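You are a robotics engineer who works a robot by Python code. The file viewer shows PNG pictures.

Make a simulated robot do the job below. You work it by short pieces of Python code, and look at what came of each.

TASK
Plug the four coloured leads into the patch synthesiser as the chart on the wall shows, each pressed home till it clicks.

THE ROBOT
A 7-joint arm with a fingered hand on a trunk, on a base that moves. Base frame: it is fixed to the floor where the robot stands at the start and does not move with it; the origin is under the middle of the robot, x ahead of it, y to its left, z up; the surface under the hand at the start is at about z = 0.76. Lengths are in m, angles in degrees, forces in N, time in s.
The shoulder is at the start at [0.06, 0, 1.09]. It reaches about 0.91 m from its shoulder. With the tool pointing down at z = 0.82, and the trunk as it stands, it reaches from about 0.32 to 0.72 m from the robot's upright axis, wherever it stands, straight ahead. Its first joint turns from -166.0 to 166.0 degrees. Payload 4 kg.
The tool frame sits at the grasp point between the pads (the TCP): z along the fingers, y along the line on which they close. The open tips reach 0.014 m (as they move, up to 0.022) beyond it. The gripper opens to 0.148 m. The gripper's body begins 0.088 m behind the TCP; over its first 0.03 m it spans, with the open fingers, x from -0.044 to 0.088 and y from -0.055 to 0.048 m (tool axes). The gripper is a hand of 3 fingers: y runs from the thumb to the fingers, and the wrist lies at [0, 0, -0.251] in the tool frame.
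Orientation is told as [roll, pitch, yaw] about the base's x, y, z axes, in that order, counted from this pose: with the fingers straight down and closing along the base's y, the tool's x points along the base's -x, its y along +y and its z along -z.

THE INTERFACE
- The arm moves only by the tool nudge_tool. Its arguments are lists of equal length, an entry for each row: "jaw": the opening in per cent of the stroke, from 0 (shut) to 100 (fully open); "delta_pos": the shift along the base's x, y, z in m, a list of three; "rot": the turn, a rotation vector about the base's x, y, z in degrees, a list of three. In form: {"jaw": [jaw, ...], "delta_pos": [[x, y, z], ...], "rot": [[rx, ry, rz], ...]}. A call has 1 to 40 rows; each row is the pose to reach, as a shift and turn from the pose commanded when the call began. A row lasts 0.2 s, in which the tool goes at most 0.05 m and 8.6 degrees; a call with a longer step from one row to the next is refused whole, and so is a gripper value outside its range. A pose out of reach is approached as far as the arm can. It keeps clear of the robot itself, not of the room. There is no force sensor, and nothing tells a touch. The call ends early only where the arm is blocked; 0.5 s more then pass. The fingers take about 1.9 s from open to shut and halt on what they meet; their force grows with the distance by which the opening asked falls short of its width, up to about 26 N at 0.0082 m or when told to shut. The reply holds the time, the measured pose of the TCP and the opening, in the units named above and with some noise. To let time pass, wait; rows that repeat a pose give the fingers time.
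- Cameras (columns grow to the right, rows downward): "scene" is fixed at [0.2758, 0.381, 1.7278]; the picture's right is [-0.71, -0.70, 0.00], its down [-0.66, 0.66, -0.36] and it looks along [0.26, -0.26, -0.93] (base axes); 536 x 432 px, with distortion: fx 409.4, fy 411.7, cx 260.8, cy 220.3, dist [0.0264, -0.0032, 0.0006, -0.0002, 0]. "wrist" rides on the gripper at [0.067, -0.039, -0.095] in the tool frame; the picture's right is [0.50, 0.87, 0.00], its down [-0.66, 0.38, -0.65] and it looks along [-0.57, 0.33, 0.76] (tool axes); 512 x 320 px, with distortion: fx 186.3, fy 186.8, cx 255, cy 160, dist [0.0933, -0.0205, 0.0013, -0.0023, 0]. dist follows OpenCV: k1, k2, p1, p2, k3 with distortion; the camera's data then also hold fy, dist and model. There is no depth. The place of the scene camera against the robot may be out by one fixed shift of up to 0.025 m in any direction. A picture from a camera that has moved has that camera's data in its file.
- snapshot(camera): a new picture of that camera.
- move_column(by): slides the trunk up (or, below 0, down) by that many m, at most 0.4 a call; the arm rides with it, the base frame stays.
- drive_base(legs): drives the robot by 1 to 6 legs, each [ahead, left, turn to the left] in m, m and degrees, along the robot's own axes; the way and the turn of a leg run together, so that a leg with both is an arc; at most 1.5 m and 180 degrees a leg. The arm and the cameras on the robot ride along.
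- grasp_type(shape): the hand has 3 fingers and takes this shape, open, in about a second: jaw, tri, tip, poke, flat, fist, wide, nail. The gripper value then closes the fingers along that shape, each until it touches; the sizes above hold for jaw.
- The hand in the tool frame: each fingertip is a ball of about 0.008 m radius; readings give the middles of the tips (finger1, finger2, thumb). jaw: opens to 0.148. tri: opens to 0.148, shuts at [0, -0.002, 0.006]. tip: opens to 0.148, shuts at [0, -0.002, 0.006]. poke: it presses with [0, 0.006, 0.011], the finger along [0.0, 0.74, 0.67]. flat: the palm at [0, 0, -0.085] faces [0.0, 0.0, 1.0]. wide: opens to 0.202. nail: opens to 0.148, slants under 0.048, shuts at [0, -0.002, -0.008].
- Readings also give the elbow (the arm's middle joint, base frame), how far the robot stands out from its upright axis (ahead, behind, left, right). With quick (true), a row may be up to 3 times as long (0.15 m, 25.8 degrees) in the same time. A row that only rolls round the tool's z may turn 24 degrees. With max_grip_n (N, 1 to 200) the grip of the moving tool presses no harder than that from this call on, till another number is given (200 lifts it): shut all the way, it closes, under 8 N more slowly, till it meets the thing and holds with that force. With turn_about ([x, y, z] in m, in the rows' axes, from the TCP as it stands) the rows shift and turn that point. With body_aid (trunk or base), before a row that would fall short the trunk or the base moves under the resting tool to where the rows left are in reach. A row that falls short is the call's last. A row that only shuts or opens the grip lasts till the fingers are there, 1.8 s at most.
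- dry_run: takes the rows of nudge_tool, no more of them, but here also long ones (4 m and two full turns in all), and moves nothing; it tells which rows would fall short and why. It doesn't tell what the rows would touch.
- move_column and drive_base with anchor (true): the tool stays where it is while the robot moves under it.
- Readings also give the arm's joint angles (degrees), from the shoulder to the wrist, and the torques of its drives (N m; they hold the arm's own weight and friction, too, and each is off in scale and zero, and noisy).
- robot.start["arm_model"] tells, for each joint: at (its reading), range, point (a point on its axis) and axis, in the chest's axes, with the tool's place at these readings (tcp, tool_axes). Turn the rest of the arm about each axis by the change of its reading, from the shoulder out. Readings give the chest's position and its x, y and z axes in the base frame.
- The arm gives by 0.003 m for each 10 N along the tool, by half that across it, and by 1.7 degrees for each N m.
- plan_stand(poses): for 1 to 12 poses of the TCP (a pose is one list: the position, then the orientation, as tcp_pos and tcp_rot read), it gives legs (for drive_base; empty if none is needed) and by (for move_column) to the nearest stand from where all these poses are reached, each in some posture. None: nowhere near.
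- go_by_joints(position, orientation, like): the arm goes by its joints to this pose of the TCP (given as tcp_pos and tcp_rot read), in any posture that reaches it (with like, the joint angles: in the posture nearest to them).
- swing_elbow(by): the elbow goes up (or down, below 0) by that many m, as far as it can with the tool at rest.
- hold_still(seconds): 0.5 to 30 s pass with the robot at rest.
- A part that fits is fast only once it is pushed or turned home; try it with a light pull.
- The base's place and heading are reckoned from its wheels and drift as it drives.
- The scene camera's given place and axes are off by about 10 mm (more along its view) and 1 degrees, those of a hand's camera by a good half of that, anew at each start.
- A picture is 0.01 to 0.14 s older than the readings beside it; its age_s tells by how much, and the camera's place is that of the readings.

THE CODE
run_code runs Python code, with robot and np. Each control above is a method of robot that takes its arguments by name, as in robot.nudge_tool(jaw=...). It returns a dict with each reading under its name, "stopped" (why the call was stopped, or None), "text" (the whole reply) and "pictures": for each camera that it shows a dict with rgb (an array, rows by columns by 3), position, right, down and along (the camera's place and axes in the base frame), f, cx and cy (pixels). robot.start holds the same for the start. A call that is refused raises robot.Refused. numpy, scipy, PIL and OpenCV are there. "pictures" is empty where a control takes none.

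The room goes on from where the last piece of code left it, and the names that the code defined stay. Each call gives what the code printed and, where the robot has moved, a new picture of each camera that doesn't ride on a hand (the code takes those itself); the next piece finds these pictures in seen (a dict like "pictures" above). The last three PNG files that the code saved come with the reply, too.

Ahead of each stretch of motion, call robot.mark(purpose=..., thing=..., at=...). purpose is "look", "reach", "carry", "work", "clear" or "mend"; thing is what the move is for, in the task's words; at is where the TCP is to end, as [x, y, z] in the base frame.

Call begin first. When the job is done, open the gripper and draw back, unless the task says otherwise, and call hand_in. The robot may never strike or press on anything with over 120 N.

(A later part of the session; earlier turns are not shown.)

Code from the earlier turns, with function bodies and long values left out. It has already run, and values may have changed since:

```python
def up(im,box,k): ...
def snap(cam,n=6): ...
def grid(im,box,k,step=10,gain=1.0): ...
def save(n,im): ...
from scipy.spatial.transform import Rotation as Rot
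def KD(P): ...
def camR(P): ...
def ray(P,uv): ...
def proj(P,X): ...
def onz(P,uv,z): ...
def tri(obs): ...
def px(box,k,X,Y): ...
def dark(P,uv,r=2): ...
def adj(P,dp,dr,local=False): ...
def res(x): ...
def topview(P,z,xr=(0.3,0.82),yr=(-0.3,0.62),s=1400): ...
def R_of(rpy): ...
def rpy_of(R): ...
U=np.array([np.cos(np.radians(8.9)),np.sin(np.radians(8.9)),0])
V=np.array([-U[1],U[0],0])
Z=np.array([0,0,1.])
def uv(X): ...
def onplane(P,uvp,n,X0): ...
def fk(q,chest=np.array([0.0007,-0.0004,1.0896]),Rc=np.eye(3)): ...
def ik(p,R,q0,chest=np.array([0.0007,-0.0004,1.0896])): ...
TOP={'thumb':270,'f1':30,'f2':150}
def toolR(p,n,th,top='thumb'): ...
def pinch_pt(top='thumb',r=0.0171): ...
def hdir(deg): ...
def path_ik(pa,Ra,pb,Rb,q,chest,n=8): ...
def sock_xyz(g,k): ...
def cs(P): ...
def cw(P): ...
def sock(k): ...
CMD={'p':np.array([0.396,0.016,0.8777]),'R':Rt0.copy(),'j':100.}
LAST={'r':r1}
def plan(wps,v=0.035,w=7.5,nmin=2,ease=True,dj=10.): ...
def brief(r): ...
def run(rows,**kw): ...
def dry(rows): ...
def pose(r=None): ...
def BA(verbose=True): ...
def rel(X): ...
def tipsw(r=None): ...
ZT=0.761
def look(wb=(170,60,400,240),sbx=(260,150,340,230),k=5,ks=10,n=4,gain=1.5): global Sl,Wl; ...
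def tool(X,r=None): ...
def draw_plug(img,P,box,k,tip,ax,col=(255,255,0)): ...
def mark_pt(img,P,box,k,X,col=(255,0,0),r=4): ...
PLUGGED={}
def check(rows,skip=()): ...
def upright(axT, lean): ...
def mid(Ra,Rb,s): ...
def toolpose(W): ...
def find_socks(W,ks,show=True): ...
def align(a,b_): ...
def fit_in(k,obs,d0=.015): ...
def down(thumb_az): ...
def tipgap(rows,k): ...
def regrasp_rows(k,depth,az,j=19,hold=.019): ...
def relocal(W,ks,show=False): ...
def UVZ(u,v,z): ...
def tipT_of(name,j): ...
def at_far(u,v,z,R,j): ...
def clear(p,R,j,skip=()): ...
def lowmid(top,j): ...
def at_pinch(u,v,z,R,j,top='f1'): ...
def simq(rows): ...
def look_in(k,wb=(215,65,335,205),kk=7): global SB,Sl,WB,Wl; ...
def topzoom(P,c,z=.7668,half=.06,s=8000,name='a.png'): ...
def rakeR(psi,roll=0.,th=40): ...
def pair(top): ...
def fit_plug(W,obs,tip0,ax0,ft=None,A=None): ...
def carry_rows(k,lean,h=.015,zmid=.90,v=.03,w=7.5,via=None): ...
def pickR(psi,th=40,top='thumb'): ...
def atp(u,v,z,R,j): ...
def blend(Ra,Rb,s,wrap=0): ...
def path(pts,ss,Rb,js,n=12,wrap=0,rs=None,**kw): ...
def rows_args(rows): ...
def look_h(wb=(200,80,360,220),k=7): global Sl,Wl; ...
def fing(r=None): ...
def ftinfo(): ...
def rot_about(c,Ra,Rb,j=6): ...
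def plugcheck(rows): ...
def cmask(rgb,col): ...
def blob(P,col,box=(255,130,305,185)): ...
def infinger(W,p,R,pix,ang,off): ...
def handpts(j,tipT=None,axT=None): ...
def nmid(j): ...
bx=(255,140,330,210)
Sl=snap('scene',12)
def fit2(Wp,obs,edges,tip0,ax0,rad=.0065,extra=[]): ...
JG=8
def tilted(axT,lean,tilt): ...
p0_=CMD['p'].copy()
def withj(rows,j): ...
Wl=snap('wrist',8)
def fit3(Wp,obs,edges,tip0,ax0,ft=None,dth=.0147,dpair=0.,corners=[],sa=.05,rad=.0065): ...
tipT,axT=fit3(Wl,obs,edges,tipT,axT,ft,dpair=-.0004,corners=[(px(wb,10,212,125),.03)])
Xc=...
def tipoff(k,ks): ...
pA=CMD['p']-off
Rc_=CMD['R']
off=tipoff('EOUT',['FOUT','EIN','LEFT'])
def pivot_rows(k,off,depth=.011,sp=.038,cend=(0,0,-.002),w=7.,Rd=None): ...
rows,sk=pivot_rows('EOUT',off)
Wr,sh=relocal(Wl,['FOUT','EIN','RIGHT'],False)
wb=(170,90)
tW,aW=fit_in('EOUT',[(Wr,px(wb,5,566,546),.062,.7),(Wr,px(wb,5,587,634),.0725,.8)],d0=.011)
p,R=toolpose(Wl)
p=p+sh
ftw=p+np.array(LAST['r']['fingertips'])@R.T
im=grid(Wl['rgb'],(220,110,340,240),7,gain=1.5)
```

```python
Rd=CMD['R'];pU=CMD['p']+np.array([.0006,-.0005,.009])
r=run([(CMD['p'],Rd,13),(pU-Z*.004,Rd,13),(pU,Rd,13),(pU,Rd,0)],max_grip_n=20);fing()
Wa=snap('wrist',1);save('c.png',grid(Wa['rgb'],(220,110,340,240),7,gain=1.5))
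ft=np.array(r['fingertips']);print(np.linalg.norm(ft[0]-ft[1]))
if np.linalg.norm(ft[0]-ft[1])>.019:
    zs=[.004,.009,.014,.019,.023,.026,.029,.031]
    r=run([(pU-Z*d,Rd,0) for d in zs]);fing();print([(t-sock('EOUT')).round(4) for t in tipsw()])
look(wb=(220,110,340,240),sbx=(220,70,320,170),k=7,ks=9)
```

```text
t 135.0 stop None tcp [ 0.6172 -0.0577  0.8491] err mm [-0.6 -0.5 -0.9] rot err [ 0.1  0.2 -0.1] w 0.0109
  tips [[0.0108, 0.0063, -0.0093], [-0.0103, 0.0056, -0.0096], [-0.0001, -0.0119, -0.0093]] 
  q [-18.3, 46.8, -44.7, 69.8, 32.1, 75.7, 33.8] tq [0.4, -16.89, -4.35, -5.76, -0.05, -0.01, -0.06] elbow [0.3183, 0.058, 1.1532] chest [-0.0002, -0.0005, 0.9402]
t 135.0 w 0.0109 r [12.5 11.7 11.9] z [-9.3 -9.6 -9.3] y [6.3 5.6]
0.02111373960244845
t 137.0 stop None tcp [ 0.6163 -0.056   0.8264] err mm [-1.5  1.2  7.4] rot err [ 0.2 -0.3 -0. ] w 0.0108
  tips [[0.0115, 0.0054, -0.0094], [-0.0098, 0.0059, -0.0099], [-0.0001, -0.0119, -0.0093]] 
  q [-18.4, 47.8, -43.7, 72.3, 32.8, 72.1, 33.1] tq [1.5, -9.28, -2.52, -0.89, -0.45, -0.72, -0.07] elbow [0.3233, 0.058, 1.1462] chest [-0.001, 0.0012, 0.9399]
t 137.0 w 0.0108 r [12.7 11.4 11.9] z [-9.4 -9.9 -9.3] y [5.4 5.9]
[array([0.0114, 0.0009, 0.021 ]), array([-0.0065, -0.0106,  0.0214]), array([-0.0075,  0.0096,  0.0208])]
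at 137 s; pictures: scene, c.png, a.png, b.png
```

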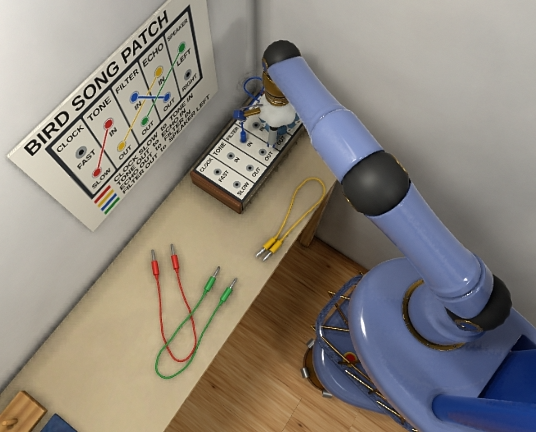

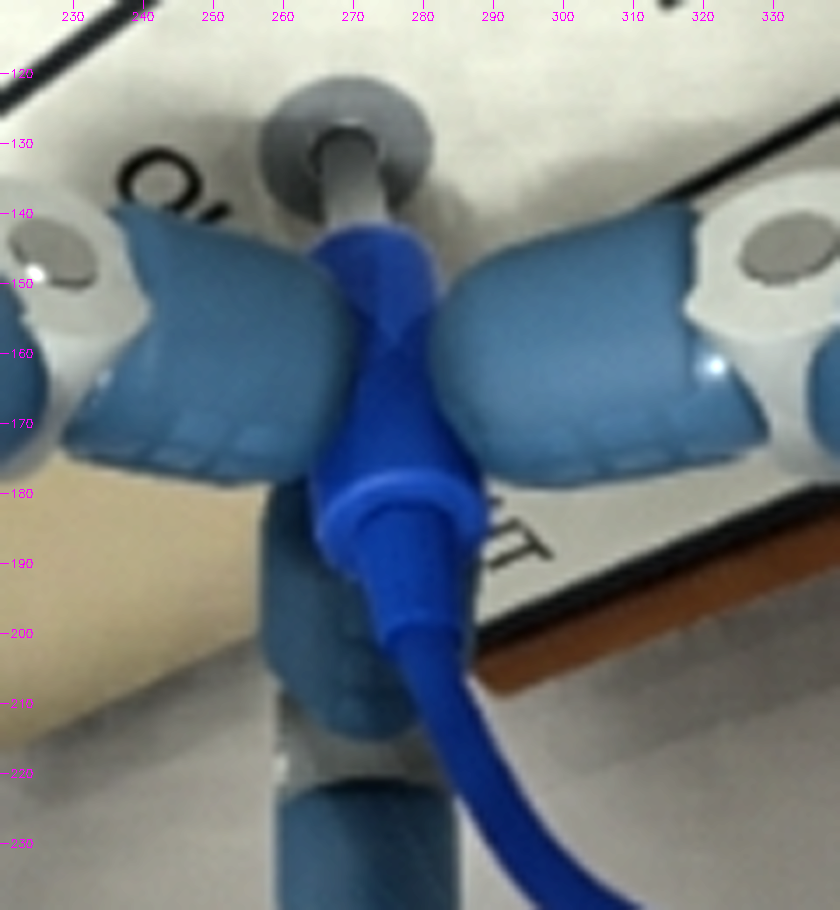

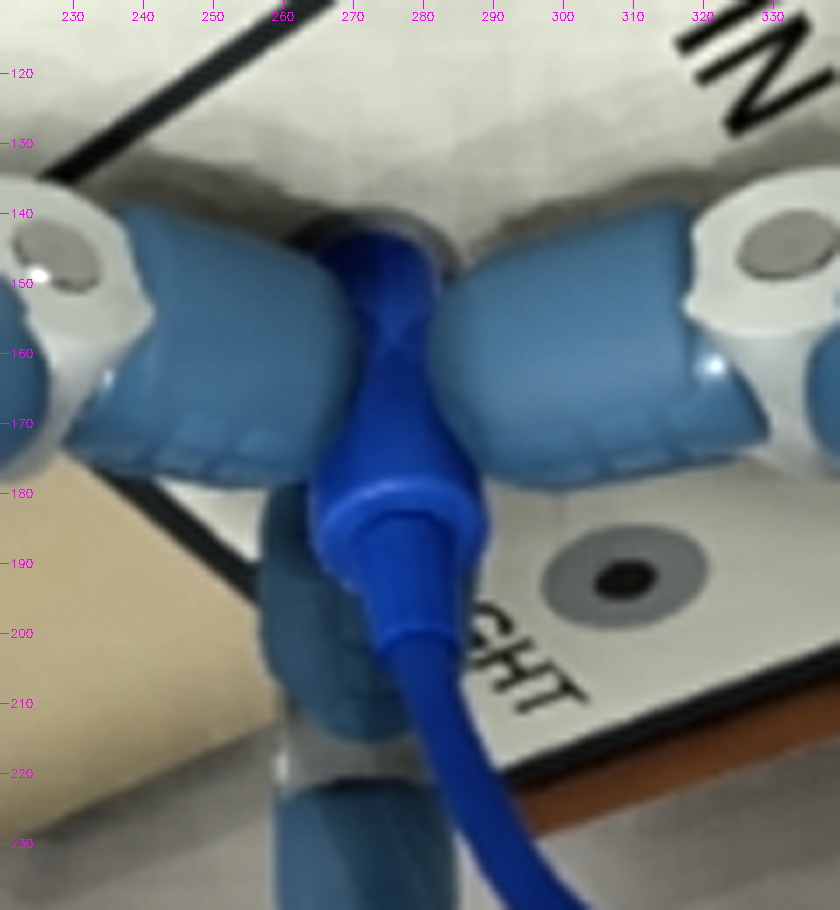

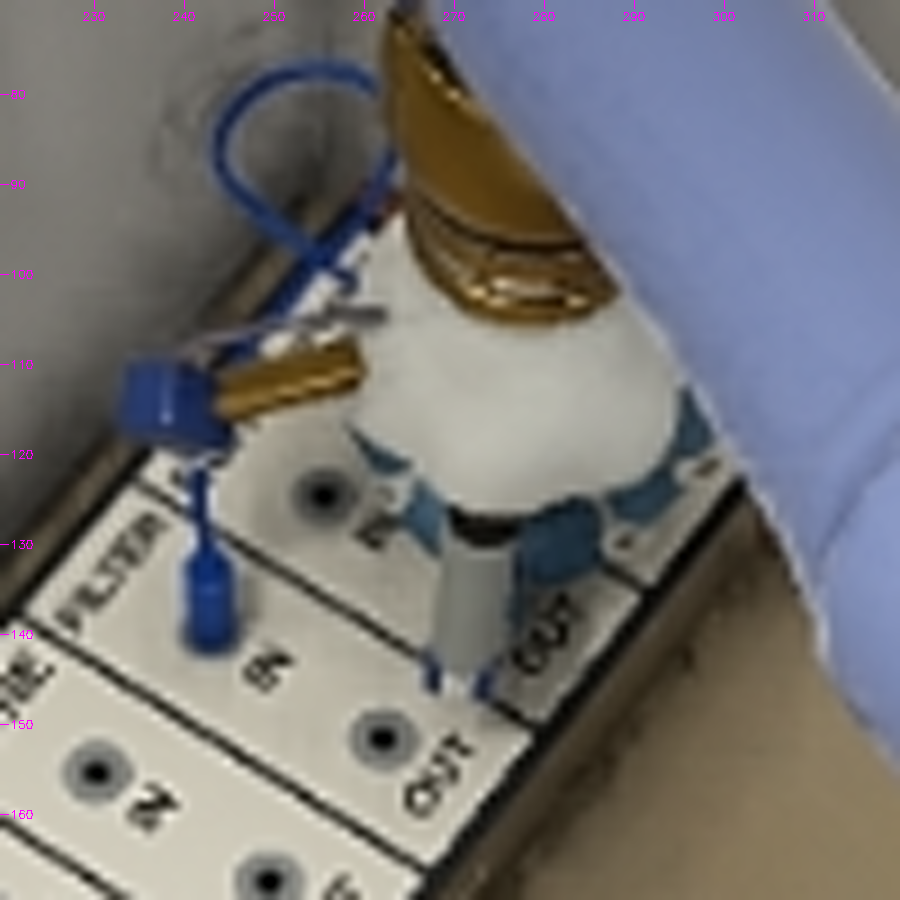

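```python
Wr,sh=relocal(Wl,['FOUT','EIN','RIGHT'],False);wb=(220,110)
tW,aW=fit_in('EOUT',[(Wr,px(wb,7,400,535),.062,.7),(Wr,px(wb,7,416,650),.0725,.8)],d0=.03)
im=grid(Wl['rgb'],(220,110,340,240),7,gain=1.5);draw_plug(im,Wr,(220,110),7,sock('EOUT')-Z*.03,-Z);save('c.png',im)
pH=CMD['p'].copy()
r=run([(pH-Z*.0015,Rd,0),(pH+Z*.005,Rd,0),(pH+Z*.011,Rd,0)]);fing()
look(wb=(220,110,340,240),sbx=(220,70,320,170),k=7,ks=9)
```

```text
FOUT off mm -0.9 -1.8 dia 7.3
EIN off mm -0.0 -2.3 dia 7.3
RIGHT off mm -0.7 -3.0 dia 7.2
cam shift mm [ 0.1  1.5 -1.3] [-0.   -0.01 -0.05] res 0.18
lean deg [-0.8  1.2] depth mm 31.2 off [0.0423 0.0163] res [-0.   0.2 -0.  -0.2  0.1  0.  -0.1  0.2]
t 138.8 stop None tcp [ 0.6167 -0.0558  0.8287] err mm [-1.1  1.4 -1.3] rot err [ 0.1  0.1 -0. ] w 0.0086
  tips [[0.0115, 0.0054, -0.0094], [-0.0099, 0.0053, -0.0098], [-0.0006, -0.0121, -0.008]] 
  q [-18.4, 47.6, -43.6, 72.1, 32.4, 72.7, 33.3] tq [0.42, -21.5, -6.25, -7.25, -0.26, -0.22, -0.1] elbow [0.321, 0.0607, 1.1453] chest [0.0011, 0.0002, 0.939]
t 138.8 w 0.0086 r [12.7 11.2 12.1] z [-9.4 -9.8 -8. ] y [5.4 5.3]
at 139 s; pictures: scene, c.png, a.png, b.png
```

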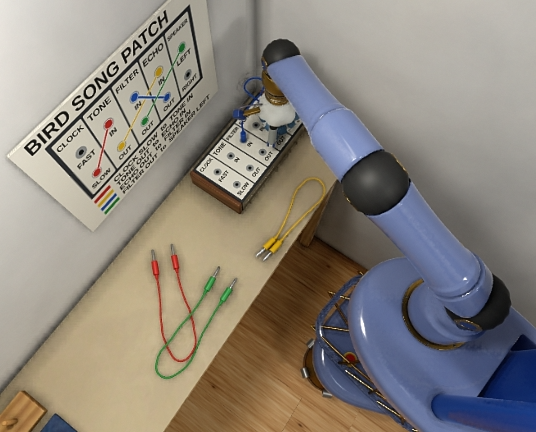

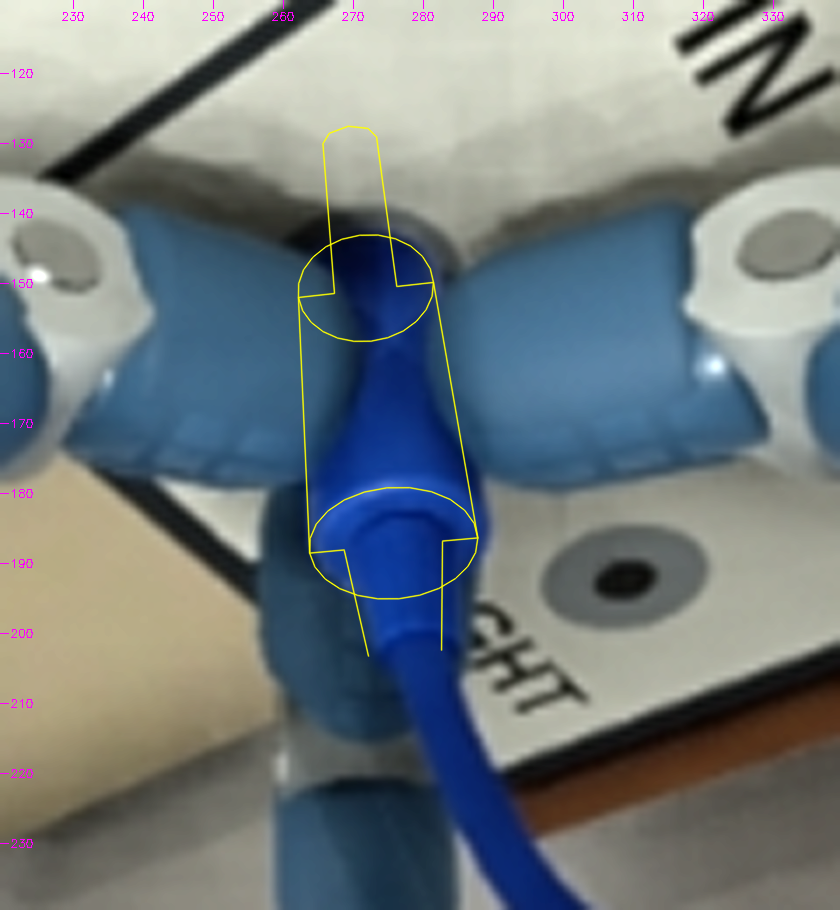

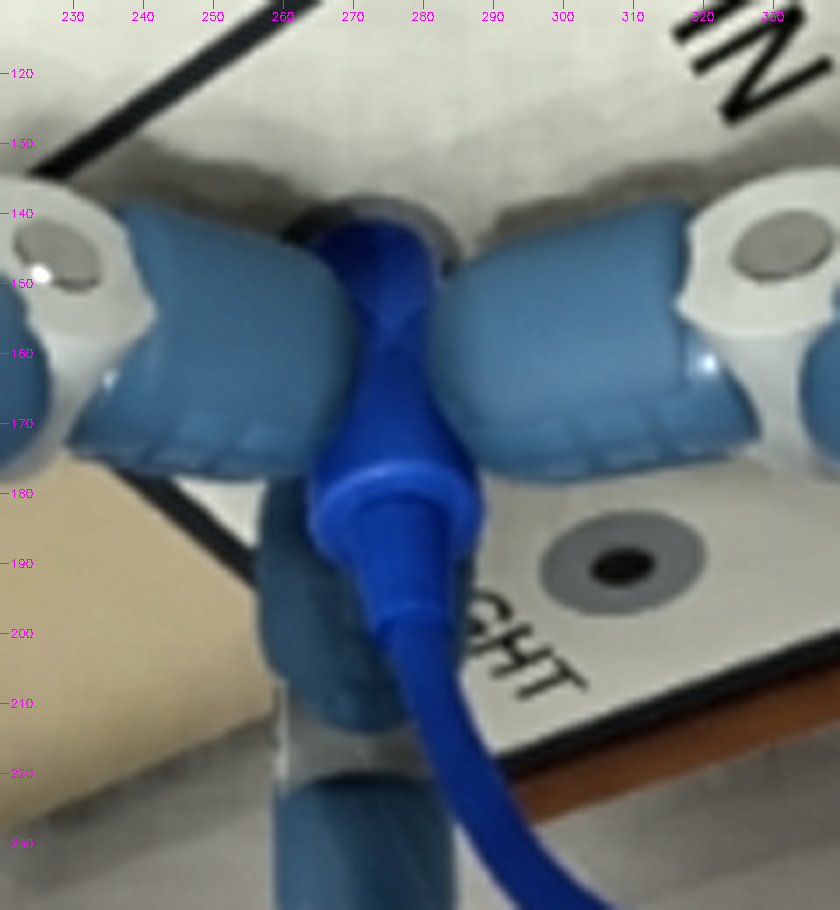

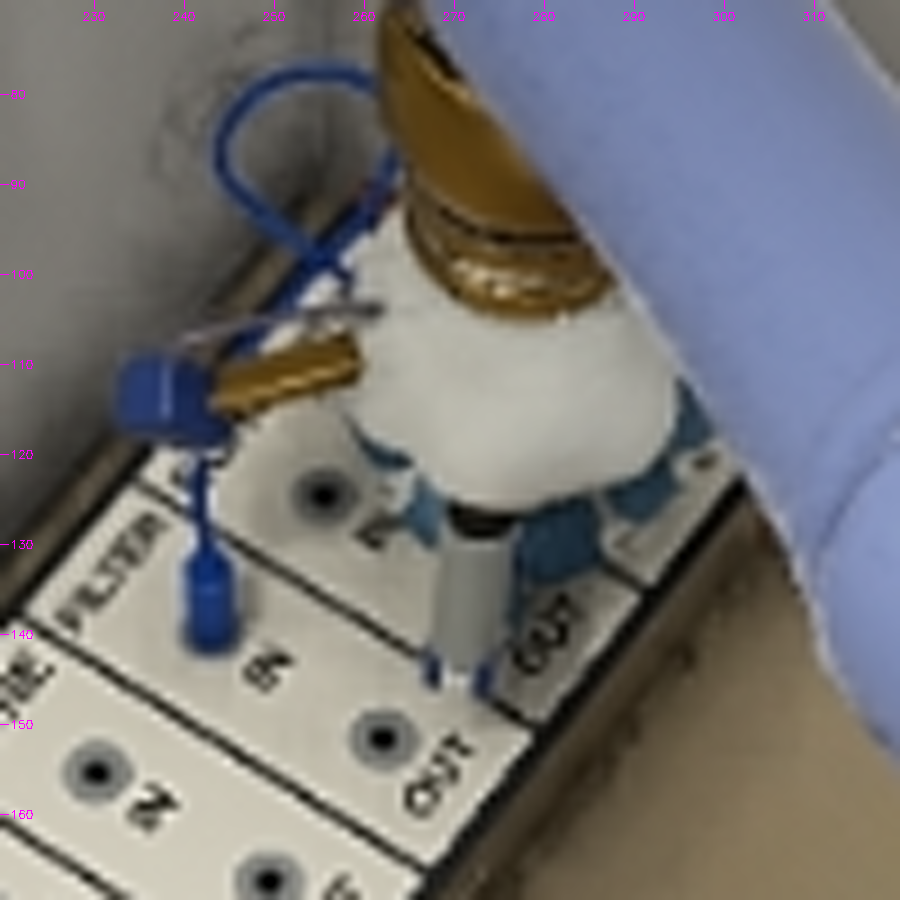

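```python
PLUGGED.add('EOUT')
def nT(name,j):
    a=np.radians(TOP[name]);r=.0083+j*.00074;return np.array([r*np.cos(a),r*np.sin(a),-.0077])
Rw=toolR(hdir(98.9-8),Z,97);gro=UVZ(.4524,.073,ZT)
preW=gro+Z*.050-Rw@nT('thumb',20)
p0_=CMD['p'].copy()
rows=[(p0_-Z*.001,Rd,8),(p0_,Rd,20)]
sv=dict(CMD);CMD['j']=20
rows+=path([p0_+Z*.045,p0_+Z*.078-U*.03+V*.012,preW*.6+p0_*.4+Z*.075,preW],[.2,.36,.7,1],Rw,[20]*4,rs=[0,.1,.7,1],v=.035)
CMD.update(sv)
check(rows);print([round(clear(p,R,j)['EOUT'][0]*1000) for p,R,j in rows]);print([round(clear(p,R,j)['FIN'][0]*1000) for p,R,j in rows]);print(simq(rows))
```

```text
Traceback (most recent call last):
  File "code120", line 2, in <module>
    PLUGGED.add('EOUT')
    ^^^^^^^^^^^
AttributeError: 'dict' object has no attribute 'add'
at 139 s; pictures: none, as the robot has not moved
```

```python
PLUGGED=set(PLUGGED)|{'EOUT'}
def nT(name,j):
    a=np.radians(TOP[name]);r=.0083+j*.00074;return np.array([r*np.cos(a),r*np.sin(a),-.0077])
Rw=toolR(hdir(98.9-8),Z,97);gro=UVZ(.4524,.073,ZT)
preW=gro+Z*.050-Rw@nT('thumb',20)
p0_=CMD['p'].copy()
rows=[(p0_-Z*.001,Rd,8),(p0_,Rd,20)]
sv=dict(CMD);CMD['j']=20
rows+=path([p0_+Z*.045,p0_+Z*.078-U*.03+V*.012,preW*.6+p0_*.4+Z*.075,preW],[.2,.36,.7,1],Rw,[20]*4,rs=[0,.1,.7,1],v=.035)
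CMD.update(sv)
check(rows);print([round(clear(p,R,j)['EOUT'][0]*1000) for p,R,j in rows]);print([round(clear(p,R,j)['FIN'][0]*1000) for p,R,j in rows]);print(simq(rows))
```

```text
rows 14 {'table': (42, 13, 12), 'back': (75, 1, 3), 'right': (67, 1, 9), 'box': (13, 0, 0), 'FIN': (47, 0, 21), 'EOUT': (-2, 0, 12)}
[-2, 7, 7, 15, 36, 46, 58, 77, 100, 123, 139, 155, 172, 180]
[47, 47, 48, 54, 72, 81, 82, 91, 107, 124, 139, 155, 172, 180]
[-23.  18.  -1. 114.  -8.  50. 116.]
at 139 s; pictures: none, as the robot has not moved
```

```python
robot.mark(purpose='clear',thing='blue lead, plugged',at=[float(x) for x in rows[5][0]])
r=run(rows,max_grip_n=5);fing()
look(wb=(170,40,370,230),sbx=(190,60,350,280),k=5,ks=4)
save('c.png',grid(Wl['rgb'],(0,0,512,320),2,step=40,gain=1.2))
```

```text
t 142.5 stop None tcp [0.4351 0.1199 0.8082] err mm [-0.9  1.7  2. ] rot err [ 0.4 -0.1  0.2] w 0.029
  tips [[0.0203, 0.0108, -0.0089], [-0.0197, 0.0107, -0.0082], [0.0003, -0.0229, -0.0077]] 
  q [-69.9, 30.6, -60.3, 114.5, 24.8, 53.3, 86.4] tq [0.18, -10.22, -3.91, -4.53, -0.08, -0.11, -0.08] elbow [0.1576, 0.1632, 1.2182] chest [-0.0008, 0.0004, 0.9401]
t 142.5 w 0.029 r [23.  22.4 22.9] z [-8.9 -8.2 -7.7] y [10.8 10.7]
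at 143 s; pictures: scene, a.png, b.png, c.png
```

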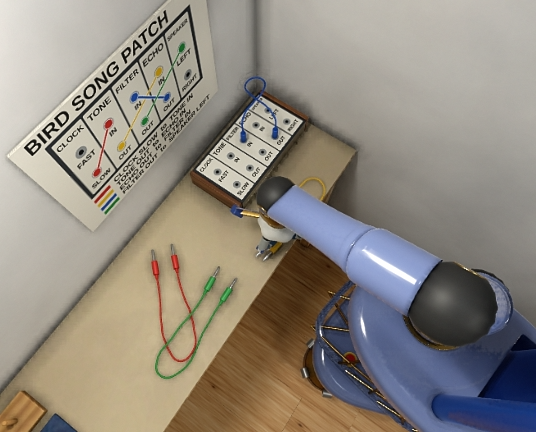

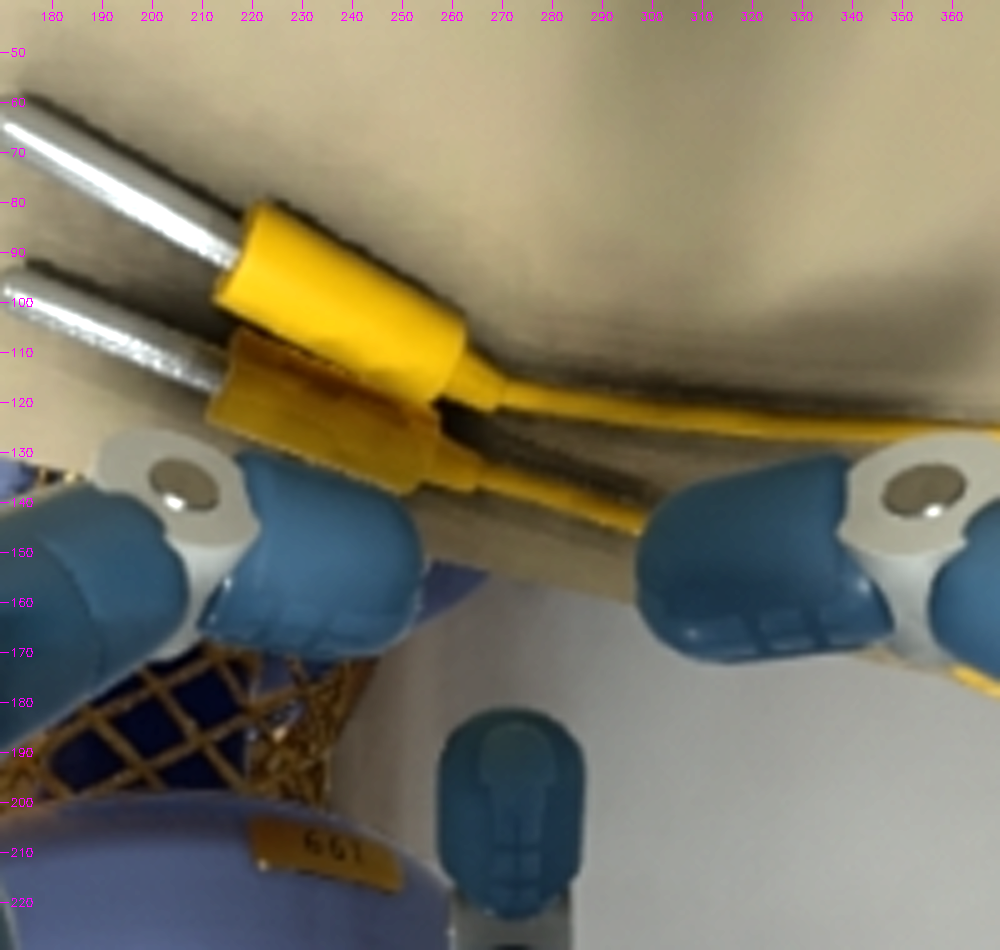

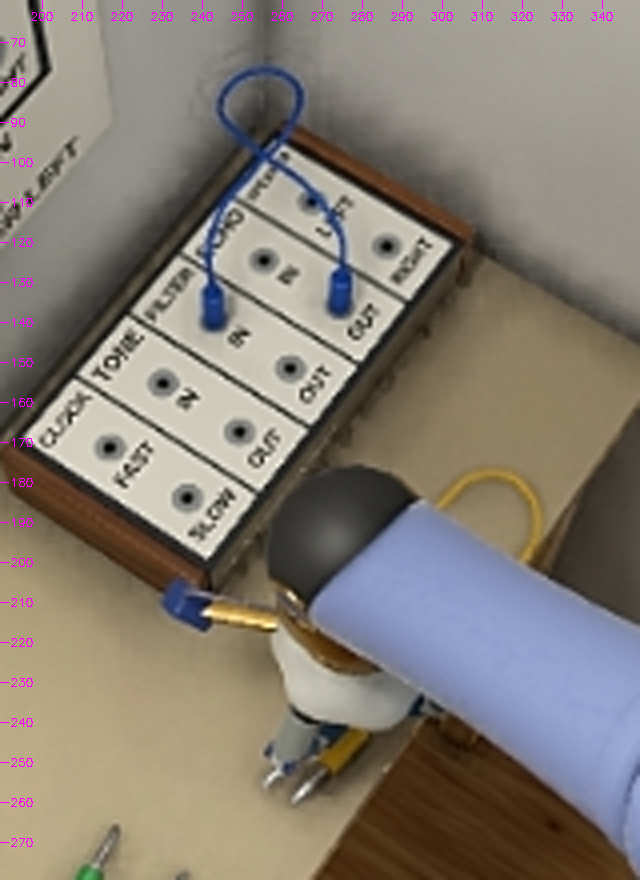

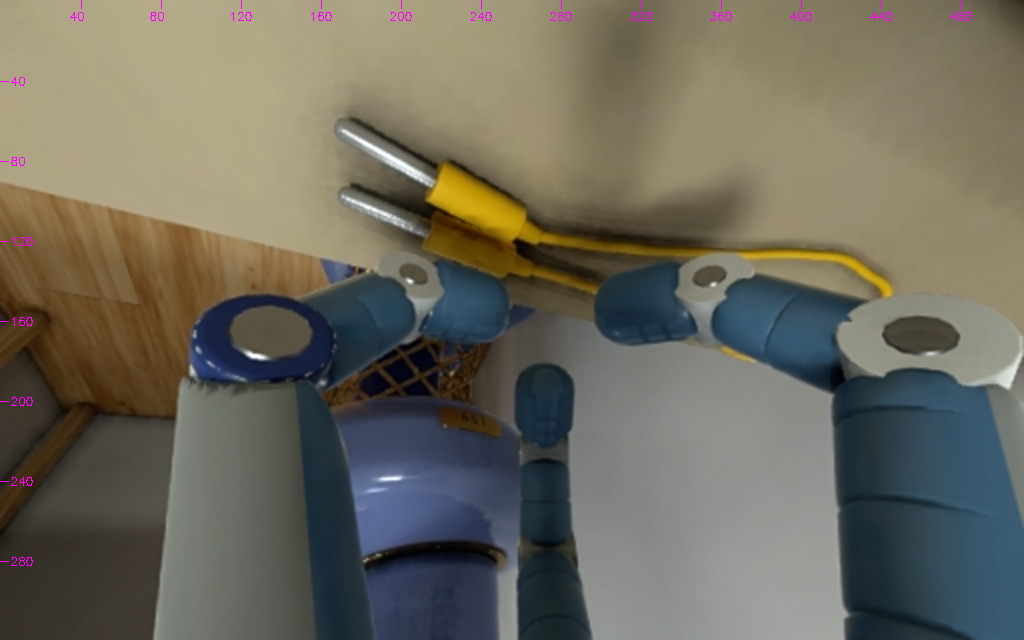

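```python
W=cw(Wl);wb=(170,40);ZA=.7668
for nm,a in [('y1 tip',(172.5,64)),('y1 front',px(wb,5,238,252)),('y1 rear',px(wb,5,450,360)),('y2 tip',(173.5,97)),('y2 front',px(wb,5,226,373)),('y2 rear',px(wb,5,426,448))]:
    print(nm,uv(onz(W,np.array(a,float),ZA)).round(4))
for a in [(300,123),(340,126),(400,127),(420,129),(443,145),(295,144),(360,174)]: print('cord',uv(onz(W,np.array(a,float),.7625)).round(4))
for a in [(0,91),(100,116),(165,130),(295,159)]: print('edge',uv(onz(W,np.array(a,float),ZT)).round(4))
print([uv(t).round(4) for t in tipsw()]);p,R=toolpose(Wl);print(p-CMD['p'])
```

```text
y1 tip [[0.4697 0.1169 0.7668]]
y1 front [[0.4641 0.0902 0.7668]]
y1 rear [[0.4592 0.058  0.7668]]
y2 tip [[0.4498 0.1147 0.7668]]
y2 front [[0.4466 0.0876 0.7668]]
y2 rear [[0.4439 0.0556 0.7668]]
cord [[0.4583 0.0211 0.7625]]
cord [[ 0.4663 -0.0131  0.7625]]
cord [[ 0.4815 -0.0643  0.7625]]
cord [[ 0.4854 -0.0835  0.7625]]
cord [[ 0.4793 -0.1237  0.7625]]
cord [[0.4378 0.0135 0.7625]]
cord [[ 0.4226 -0.0776  0.7625]]
edge [[0.4165 0.2032 0.761 ]]
edge [[0.4157 0.1578 0.761 ]]
edge [[0.4172 0.1187 0.761 ]]
edge [[0.4203 0.0025 0.761 ]]
[array([0.4672, 0.0388, 0.8183]), array([0.4276, 0.0442, 0.8175]), array([0.4519, 0.0745, 0.8132])]
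[-0.0002  0.     -0.0002]
at 143 s; pictures: none, as the robot has not moved
```

```python
def thumbat(u,v,h,psi,j=28,th=100):
    R=toolR(hdir(98.9-psi),Z,th);return (UVZ(u,v,.7605+h)-R@nT('thumb',j),R,j)
rows=[thumbat(.4545,.071,.040,7,25,98),thumbat(.4553,.070,.029,7),thumbat(.4560,.070,.022,7),thumbat(.4582,.070,.017,7),thumbat(.4612,.070,.0125,7),thumbat(.466,.070,.0100,8),
      thumbat(.474,.0705,.0098,11),thumbat(.483,.071,.0098,15),thumbat(.490,.0715,.0098,18),thumbat(.4935,.072,.0098,19)]
check(rows)
robot.mark(purpose='work',thing='yellow plug, pushed apart from its twin',at=[float(x) for x in rows[-1][0]])
r=run(rows);fing();print([uv(t).round(4) for t in tipsw()])
look(wb=(150,60,370,230),sbx=(220,180,330,280),k=5,ks=8)
```

```text
rows 10 {'table': (1, 6, 12), 'back': (161, 9, 21), 'right': (271, 9, 3), 'box': (26, 9, 3), 'FIN': (148, 9, 3), 'EOUT': (154, 9, 3)}
t 144.9 stop None tcp [0.4705 0.118  0.7671] err mm [-0.7 -0.  -0.7] rot err [0.2 0.2 0.1] w 0.0415
  tips [[0.0251, 0.0137, -0.0082], [-0.0252, 0.0142, -0.0079], [0.0007, -0.0298, -0.0077]] 
  q [-62.4, 42.1, -56.1, 106.3, 30.6, 55.8, 93.7] tq [-0.44, -13.0, -5.18, -3.84, -0.2, -0.12, -0.06] elbow [0.1971, 0.1974, 1.1777] chest [-0.0009, 0.0004, 0.9401]
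t 144.9 w 0.0415 r [28.6 28.9 29.8] z [-8.2 -7.9 -7.7] y [13.7 14.2]
[array([0.503 , 0.0242, 0.7774]), array([0.4552, 0.04  , 0.7774]), array([0.4937, 0.0726, 0.7696])]
at 145 s; pictures: scene, a.png, b.png
```

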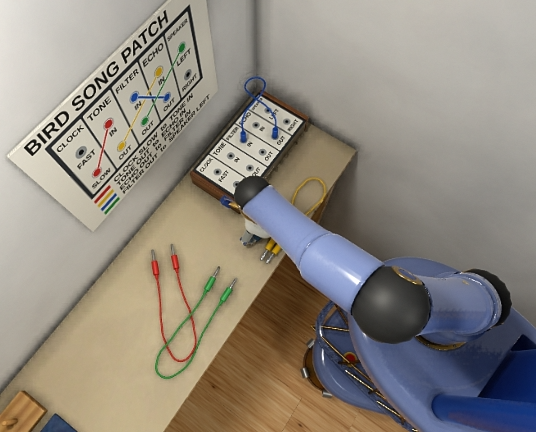

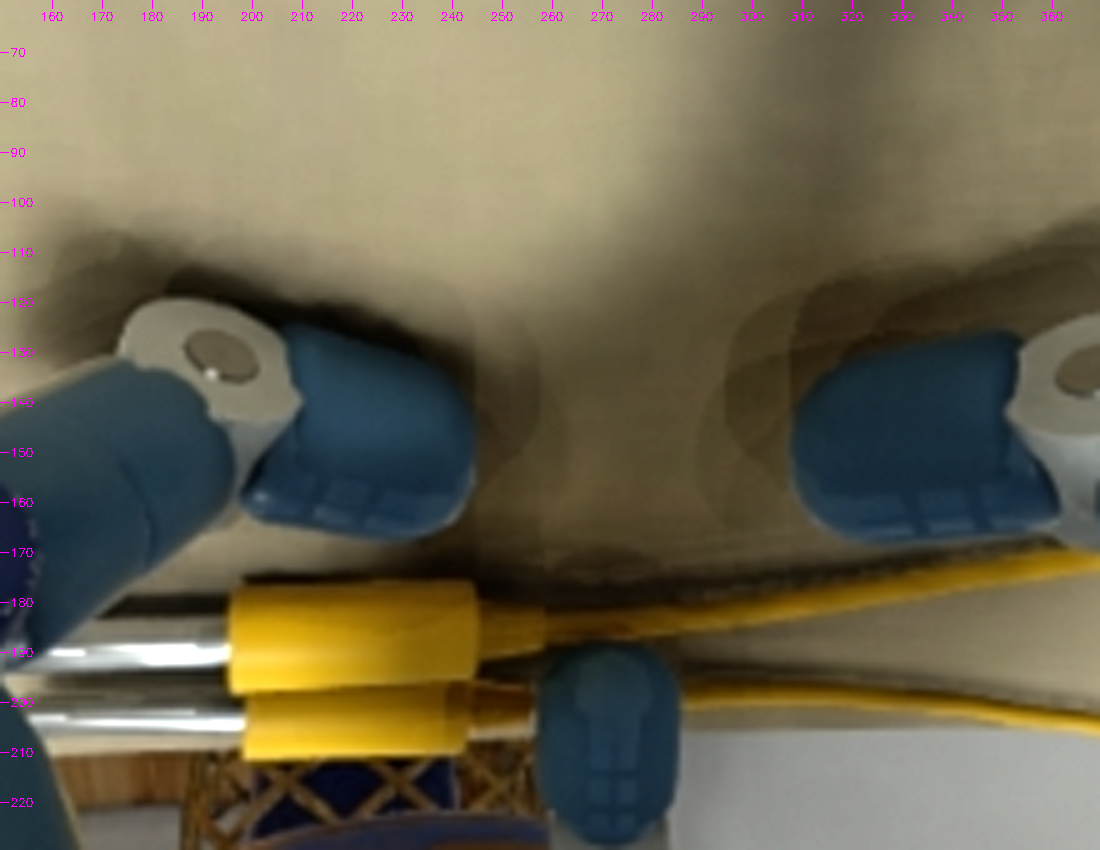

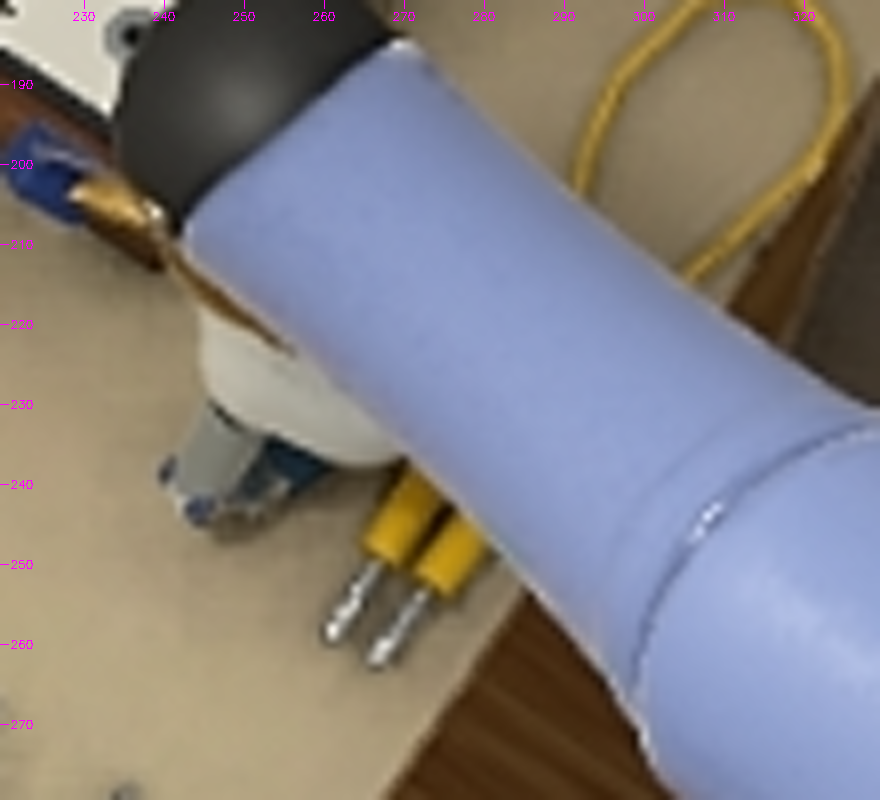

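```python
W=cw(Wl);wb=(150,60);S=cs(Sl);sb=(220,180)
for nm,a in [('y1 front',px(wb,5,230,640)),('y1 rear',px(wb,5,478,630)),('y2 front',px(wb,5,244,716)),('y2 rear',px(wb,5,467,708))]:
    print(nm,uv(onz(W,np.array(a,float),ZA)).round(4))
for nm,a in [('y1 tip',(334,632)),('y1 front',(384,550)),('y2 tip',(379,657)),('y2 front',(433,583))]: print(nm,uv(onz(S,px(sb,8,*a),ZA)).round(4))
for a in [(700,618),(850,592),(1080,558),(700,700),(850,700),(1080,722)]: print('cord',uv(onz(W,px(wb,5,*a),.7625)).round(4))
for a in [(100,755),(700,735),(1050,730)]: print('edge',uv(onz(W,px(wb,5,*a),ZT)).round(4))
save('c.png',grid(Wl['rgb'],(0,0,512,320),2,step=40,gain=1.2))
```

```text
y1 front [[0.4569 0.0889 0.7668]]
y1 rear [[0.4591 0.0558 0.7668]]
y2 front [[0.4384 0.0871 0.7668]]
y2 rear [[0.4391 0.0542 0.7668]]
y1 tip [[0.4538 0.117  0.7668]]
y1 front [[0.4561 0.0878 0.7668]]
y2 tip [[0.4386 0.1156 0.7668]]
y2 front [[0.4383 0.0878 0.7668]]
cord [[0.4568 0.0199 0.7625]]
cord [[ 0.4638 -0.0026  0.7625]]
cord [[ 0.4734 -0.0371  0.7625]]
cord [[0.4338 0.0118 0.7625]]
cord [[ 0.4336 -0.0173  0.7625]]
cord [[ 0.426  -0.0709  0.7625]]
edge [[0.4192 0.1088 0.761 ]]
edge [[0.4197 0.0065 0.761 ]]
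edge [[ 0.4205 -0.0688  0.761 ]]
at 145 s; pictures: c.png
```

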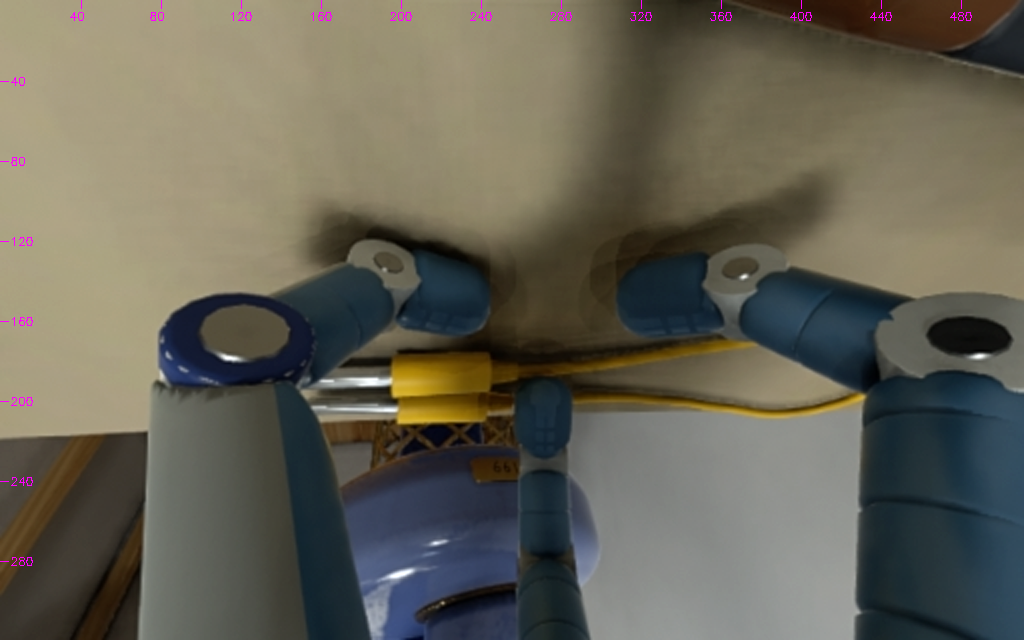

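```python
def f1at(u,v,h,psi=62,j=28,tl=10):
    R=down(98.9-psi);R=Rot.from_rotvec(np.cross(Z,-hdir(98.9-psi+60))*np.radians(tl)).as_matrix()@R
    return (UVZ(u,v,.7605+h)-R@nT('f1',j),R,j)
g=f1at(.4597,.0425,.025)
print([(uv(g[0]+g[1]@nT(n,28))-[0,0,.7605]).round(4) for n in ('f1','f2','thumb')])
p0_=CMD['p'].copy()
rows=path([p0_+Z*.020,g[0]+Z*.012,g[0]],[.25,.75,1],g[1],[28]*3,rs=[.08,.88,1],v=.02)
check(rows);print([round(min((p+R@nT(n,28))[2] for n in TOP)*1000-760.5) for p,R,j in rows]);print(simq(rows))
robot.mark(purpose='mend',thing='yellow plug, to be slid clear of its twin',at=[float(x) for x in g[0]])
r=run(rows);fing();print([uv(t).round(4) for t in tipsw()])
look(wb=(170,70,390,240),sbx=(220,180,330,280),k=5,ks=8)
```

```text
[array([0.4597, 0.0425, 0.025 ]), array([0.4361, 0.0862, 0.0326]), array([0.4863, 0.0845, 0.0326])]
rows 9 {'table': (9, 0, 12), 'back': (161, 1, 21), 'right': (264, 2, 3), 'box': (28, 0, 3), 'FIN': (146, 8, 21), 'EOUT': (152, 1, 3)}
[18, 31, 35, 38, 40, 40, 39, 32, 25]
[-20.  21.  -7. 116.  18.  43. 144.]
t 147.3 stop None tcp [0.4432 0.1416 0.7828] err mm [-0.8 -1.2 -0.2] rot err [-0.  -0.2 -0.1] w 0.0415
  tips [[0.0251, 0.0137, -0.0082], [-0.0252, 0.0142, -0.0079], [0.0007, -0.0298, -0.0077]] 
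  q [-63.1, 35.0, -61.3, 116.5, 50.3, 57.0, 117.1] tq [0.67, -10.58, -4.14, -4.62, 0.18, 0.05, -0.12] elbow [0.1832, 0.1716, 1.2063] chest [-0.001, 0.0004, 0.9397]
t 147.3 w 0.0415 r [28.6 28.9 29.8] z [-8.2 -7.9 -7.7] y [13.7 14.2]
[array([0.4594, 0.0417, 0.7859]), array([0.4353, 0.0854, 0.793 ]), array([0.4863, 0.0831, 0.793 ])]
at 147 s; pictures: scene, a.png, b.png
```

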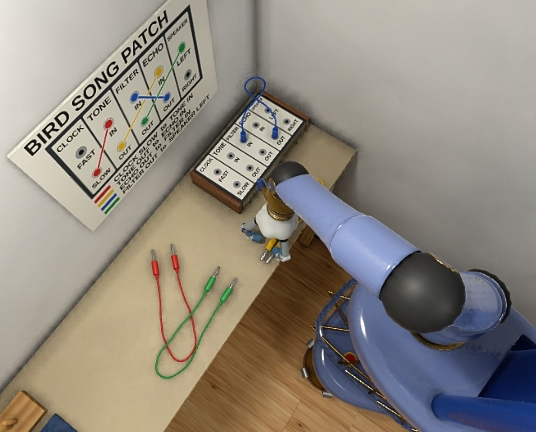

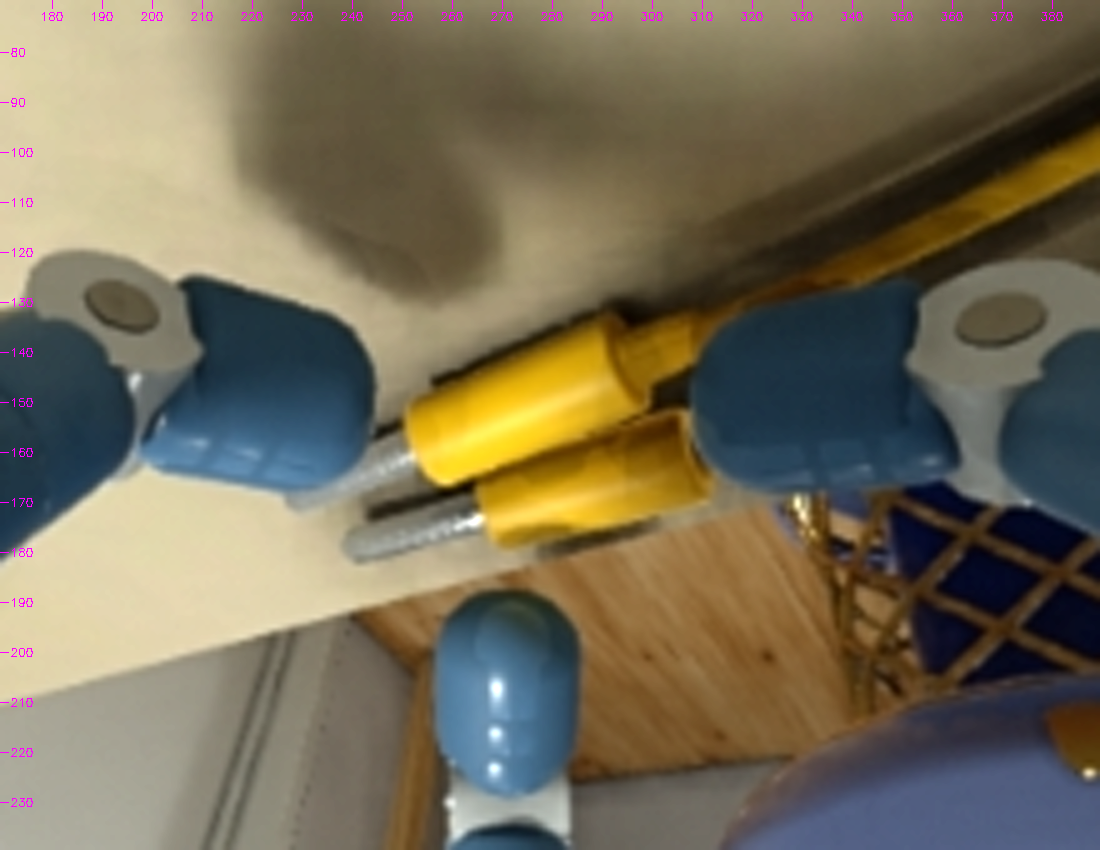

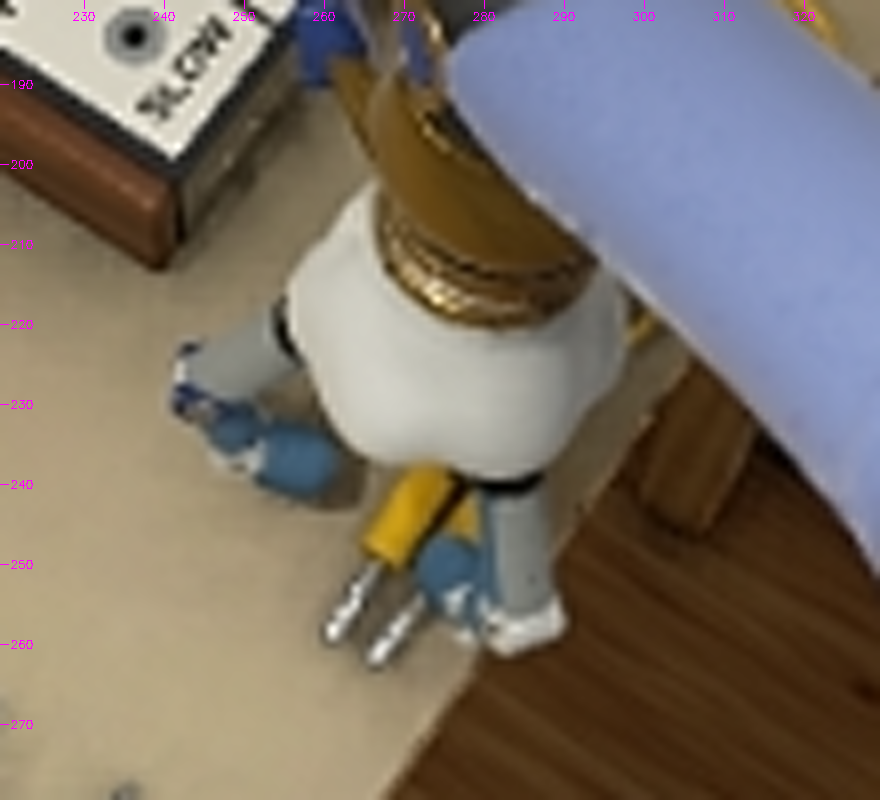

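```python
W=cw(Wl);wb=(170,70)
Y=[uv(onz(W,px(wb,5,*a),ZA))[0] for a in [(432,440),(628,360),(700,333)]];print(np.round(Y,4))
p,R=toolpose(Wl);print(uv(p+R@np.array(LAST['r']['fingertips'][0])))
u0=float(np.clip(Y[1][0],.457,.461))
rows=[f1at(u0+.0003,.0435,.021),f1at(u0+.0003,.0455,.0185),f1at(u0,.051,.0182),f1at(u0-.0004,.060,.0182),f1at(u0-.0006,.070,.0182),f1at(u0-.0006,.079,.0182),f1at(u0-.0005,.084,.0182)]
robot.mark(purpose='work',thing='yellow plug, slid clear of its twin',at=[float(x) for x in f1at(.462,.13,.018)[0]])
r=run(rows);fing();print([uv(t).round(4) for t in tipsw()])
look(wb=(170,70,390,240),sbx=(220,190,330,300),k=5,ks=8)
```

```text
[[0.4555 0.0899 0.7668]
 [0.4576 0.058  0.7668]
 [0.4578 0.0484 0.7668]]
[0.4591 0.0424 0.7846]
t 149.1 stop None tcp [0.4345 0.1842 0.7773] err mm [-0.5  0.8  1.1] rot err [-0.  -0.2 -0.1] w 0.0412
  tips [[0.0251, 0.0137, -0.0082], [-0.0252, 0.0142, -0.0079], [0.0007, -0.0298, -0.0077]] 
  q [-67.7, 35.8, -59.8, 115.8, 51.4, 55.7, 122.5] tq [0.25, -11.82, -4.09, -4.06, 0.23, -0.02, -0.13] elbow [0.1706, 0.1845, 1.2019] chest [-0.0009, 0.0004, 0.9397]
t 149.1 w 0.0412 r [28.6 28.9 29.8] z [-8.2 -7.9 -7.7] y [13.7 14.2]
[array([0.4574, 0.0852, 0.7804]), array([0.4333, 0.1288, 0.7875]), array([0.4843, 0.1265, 0.7875])]
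at 151 s; pictures: scene, a.png, b.png
```

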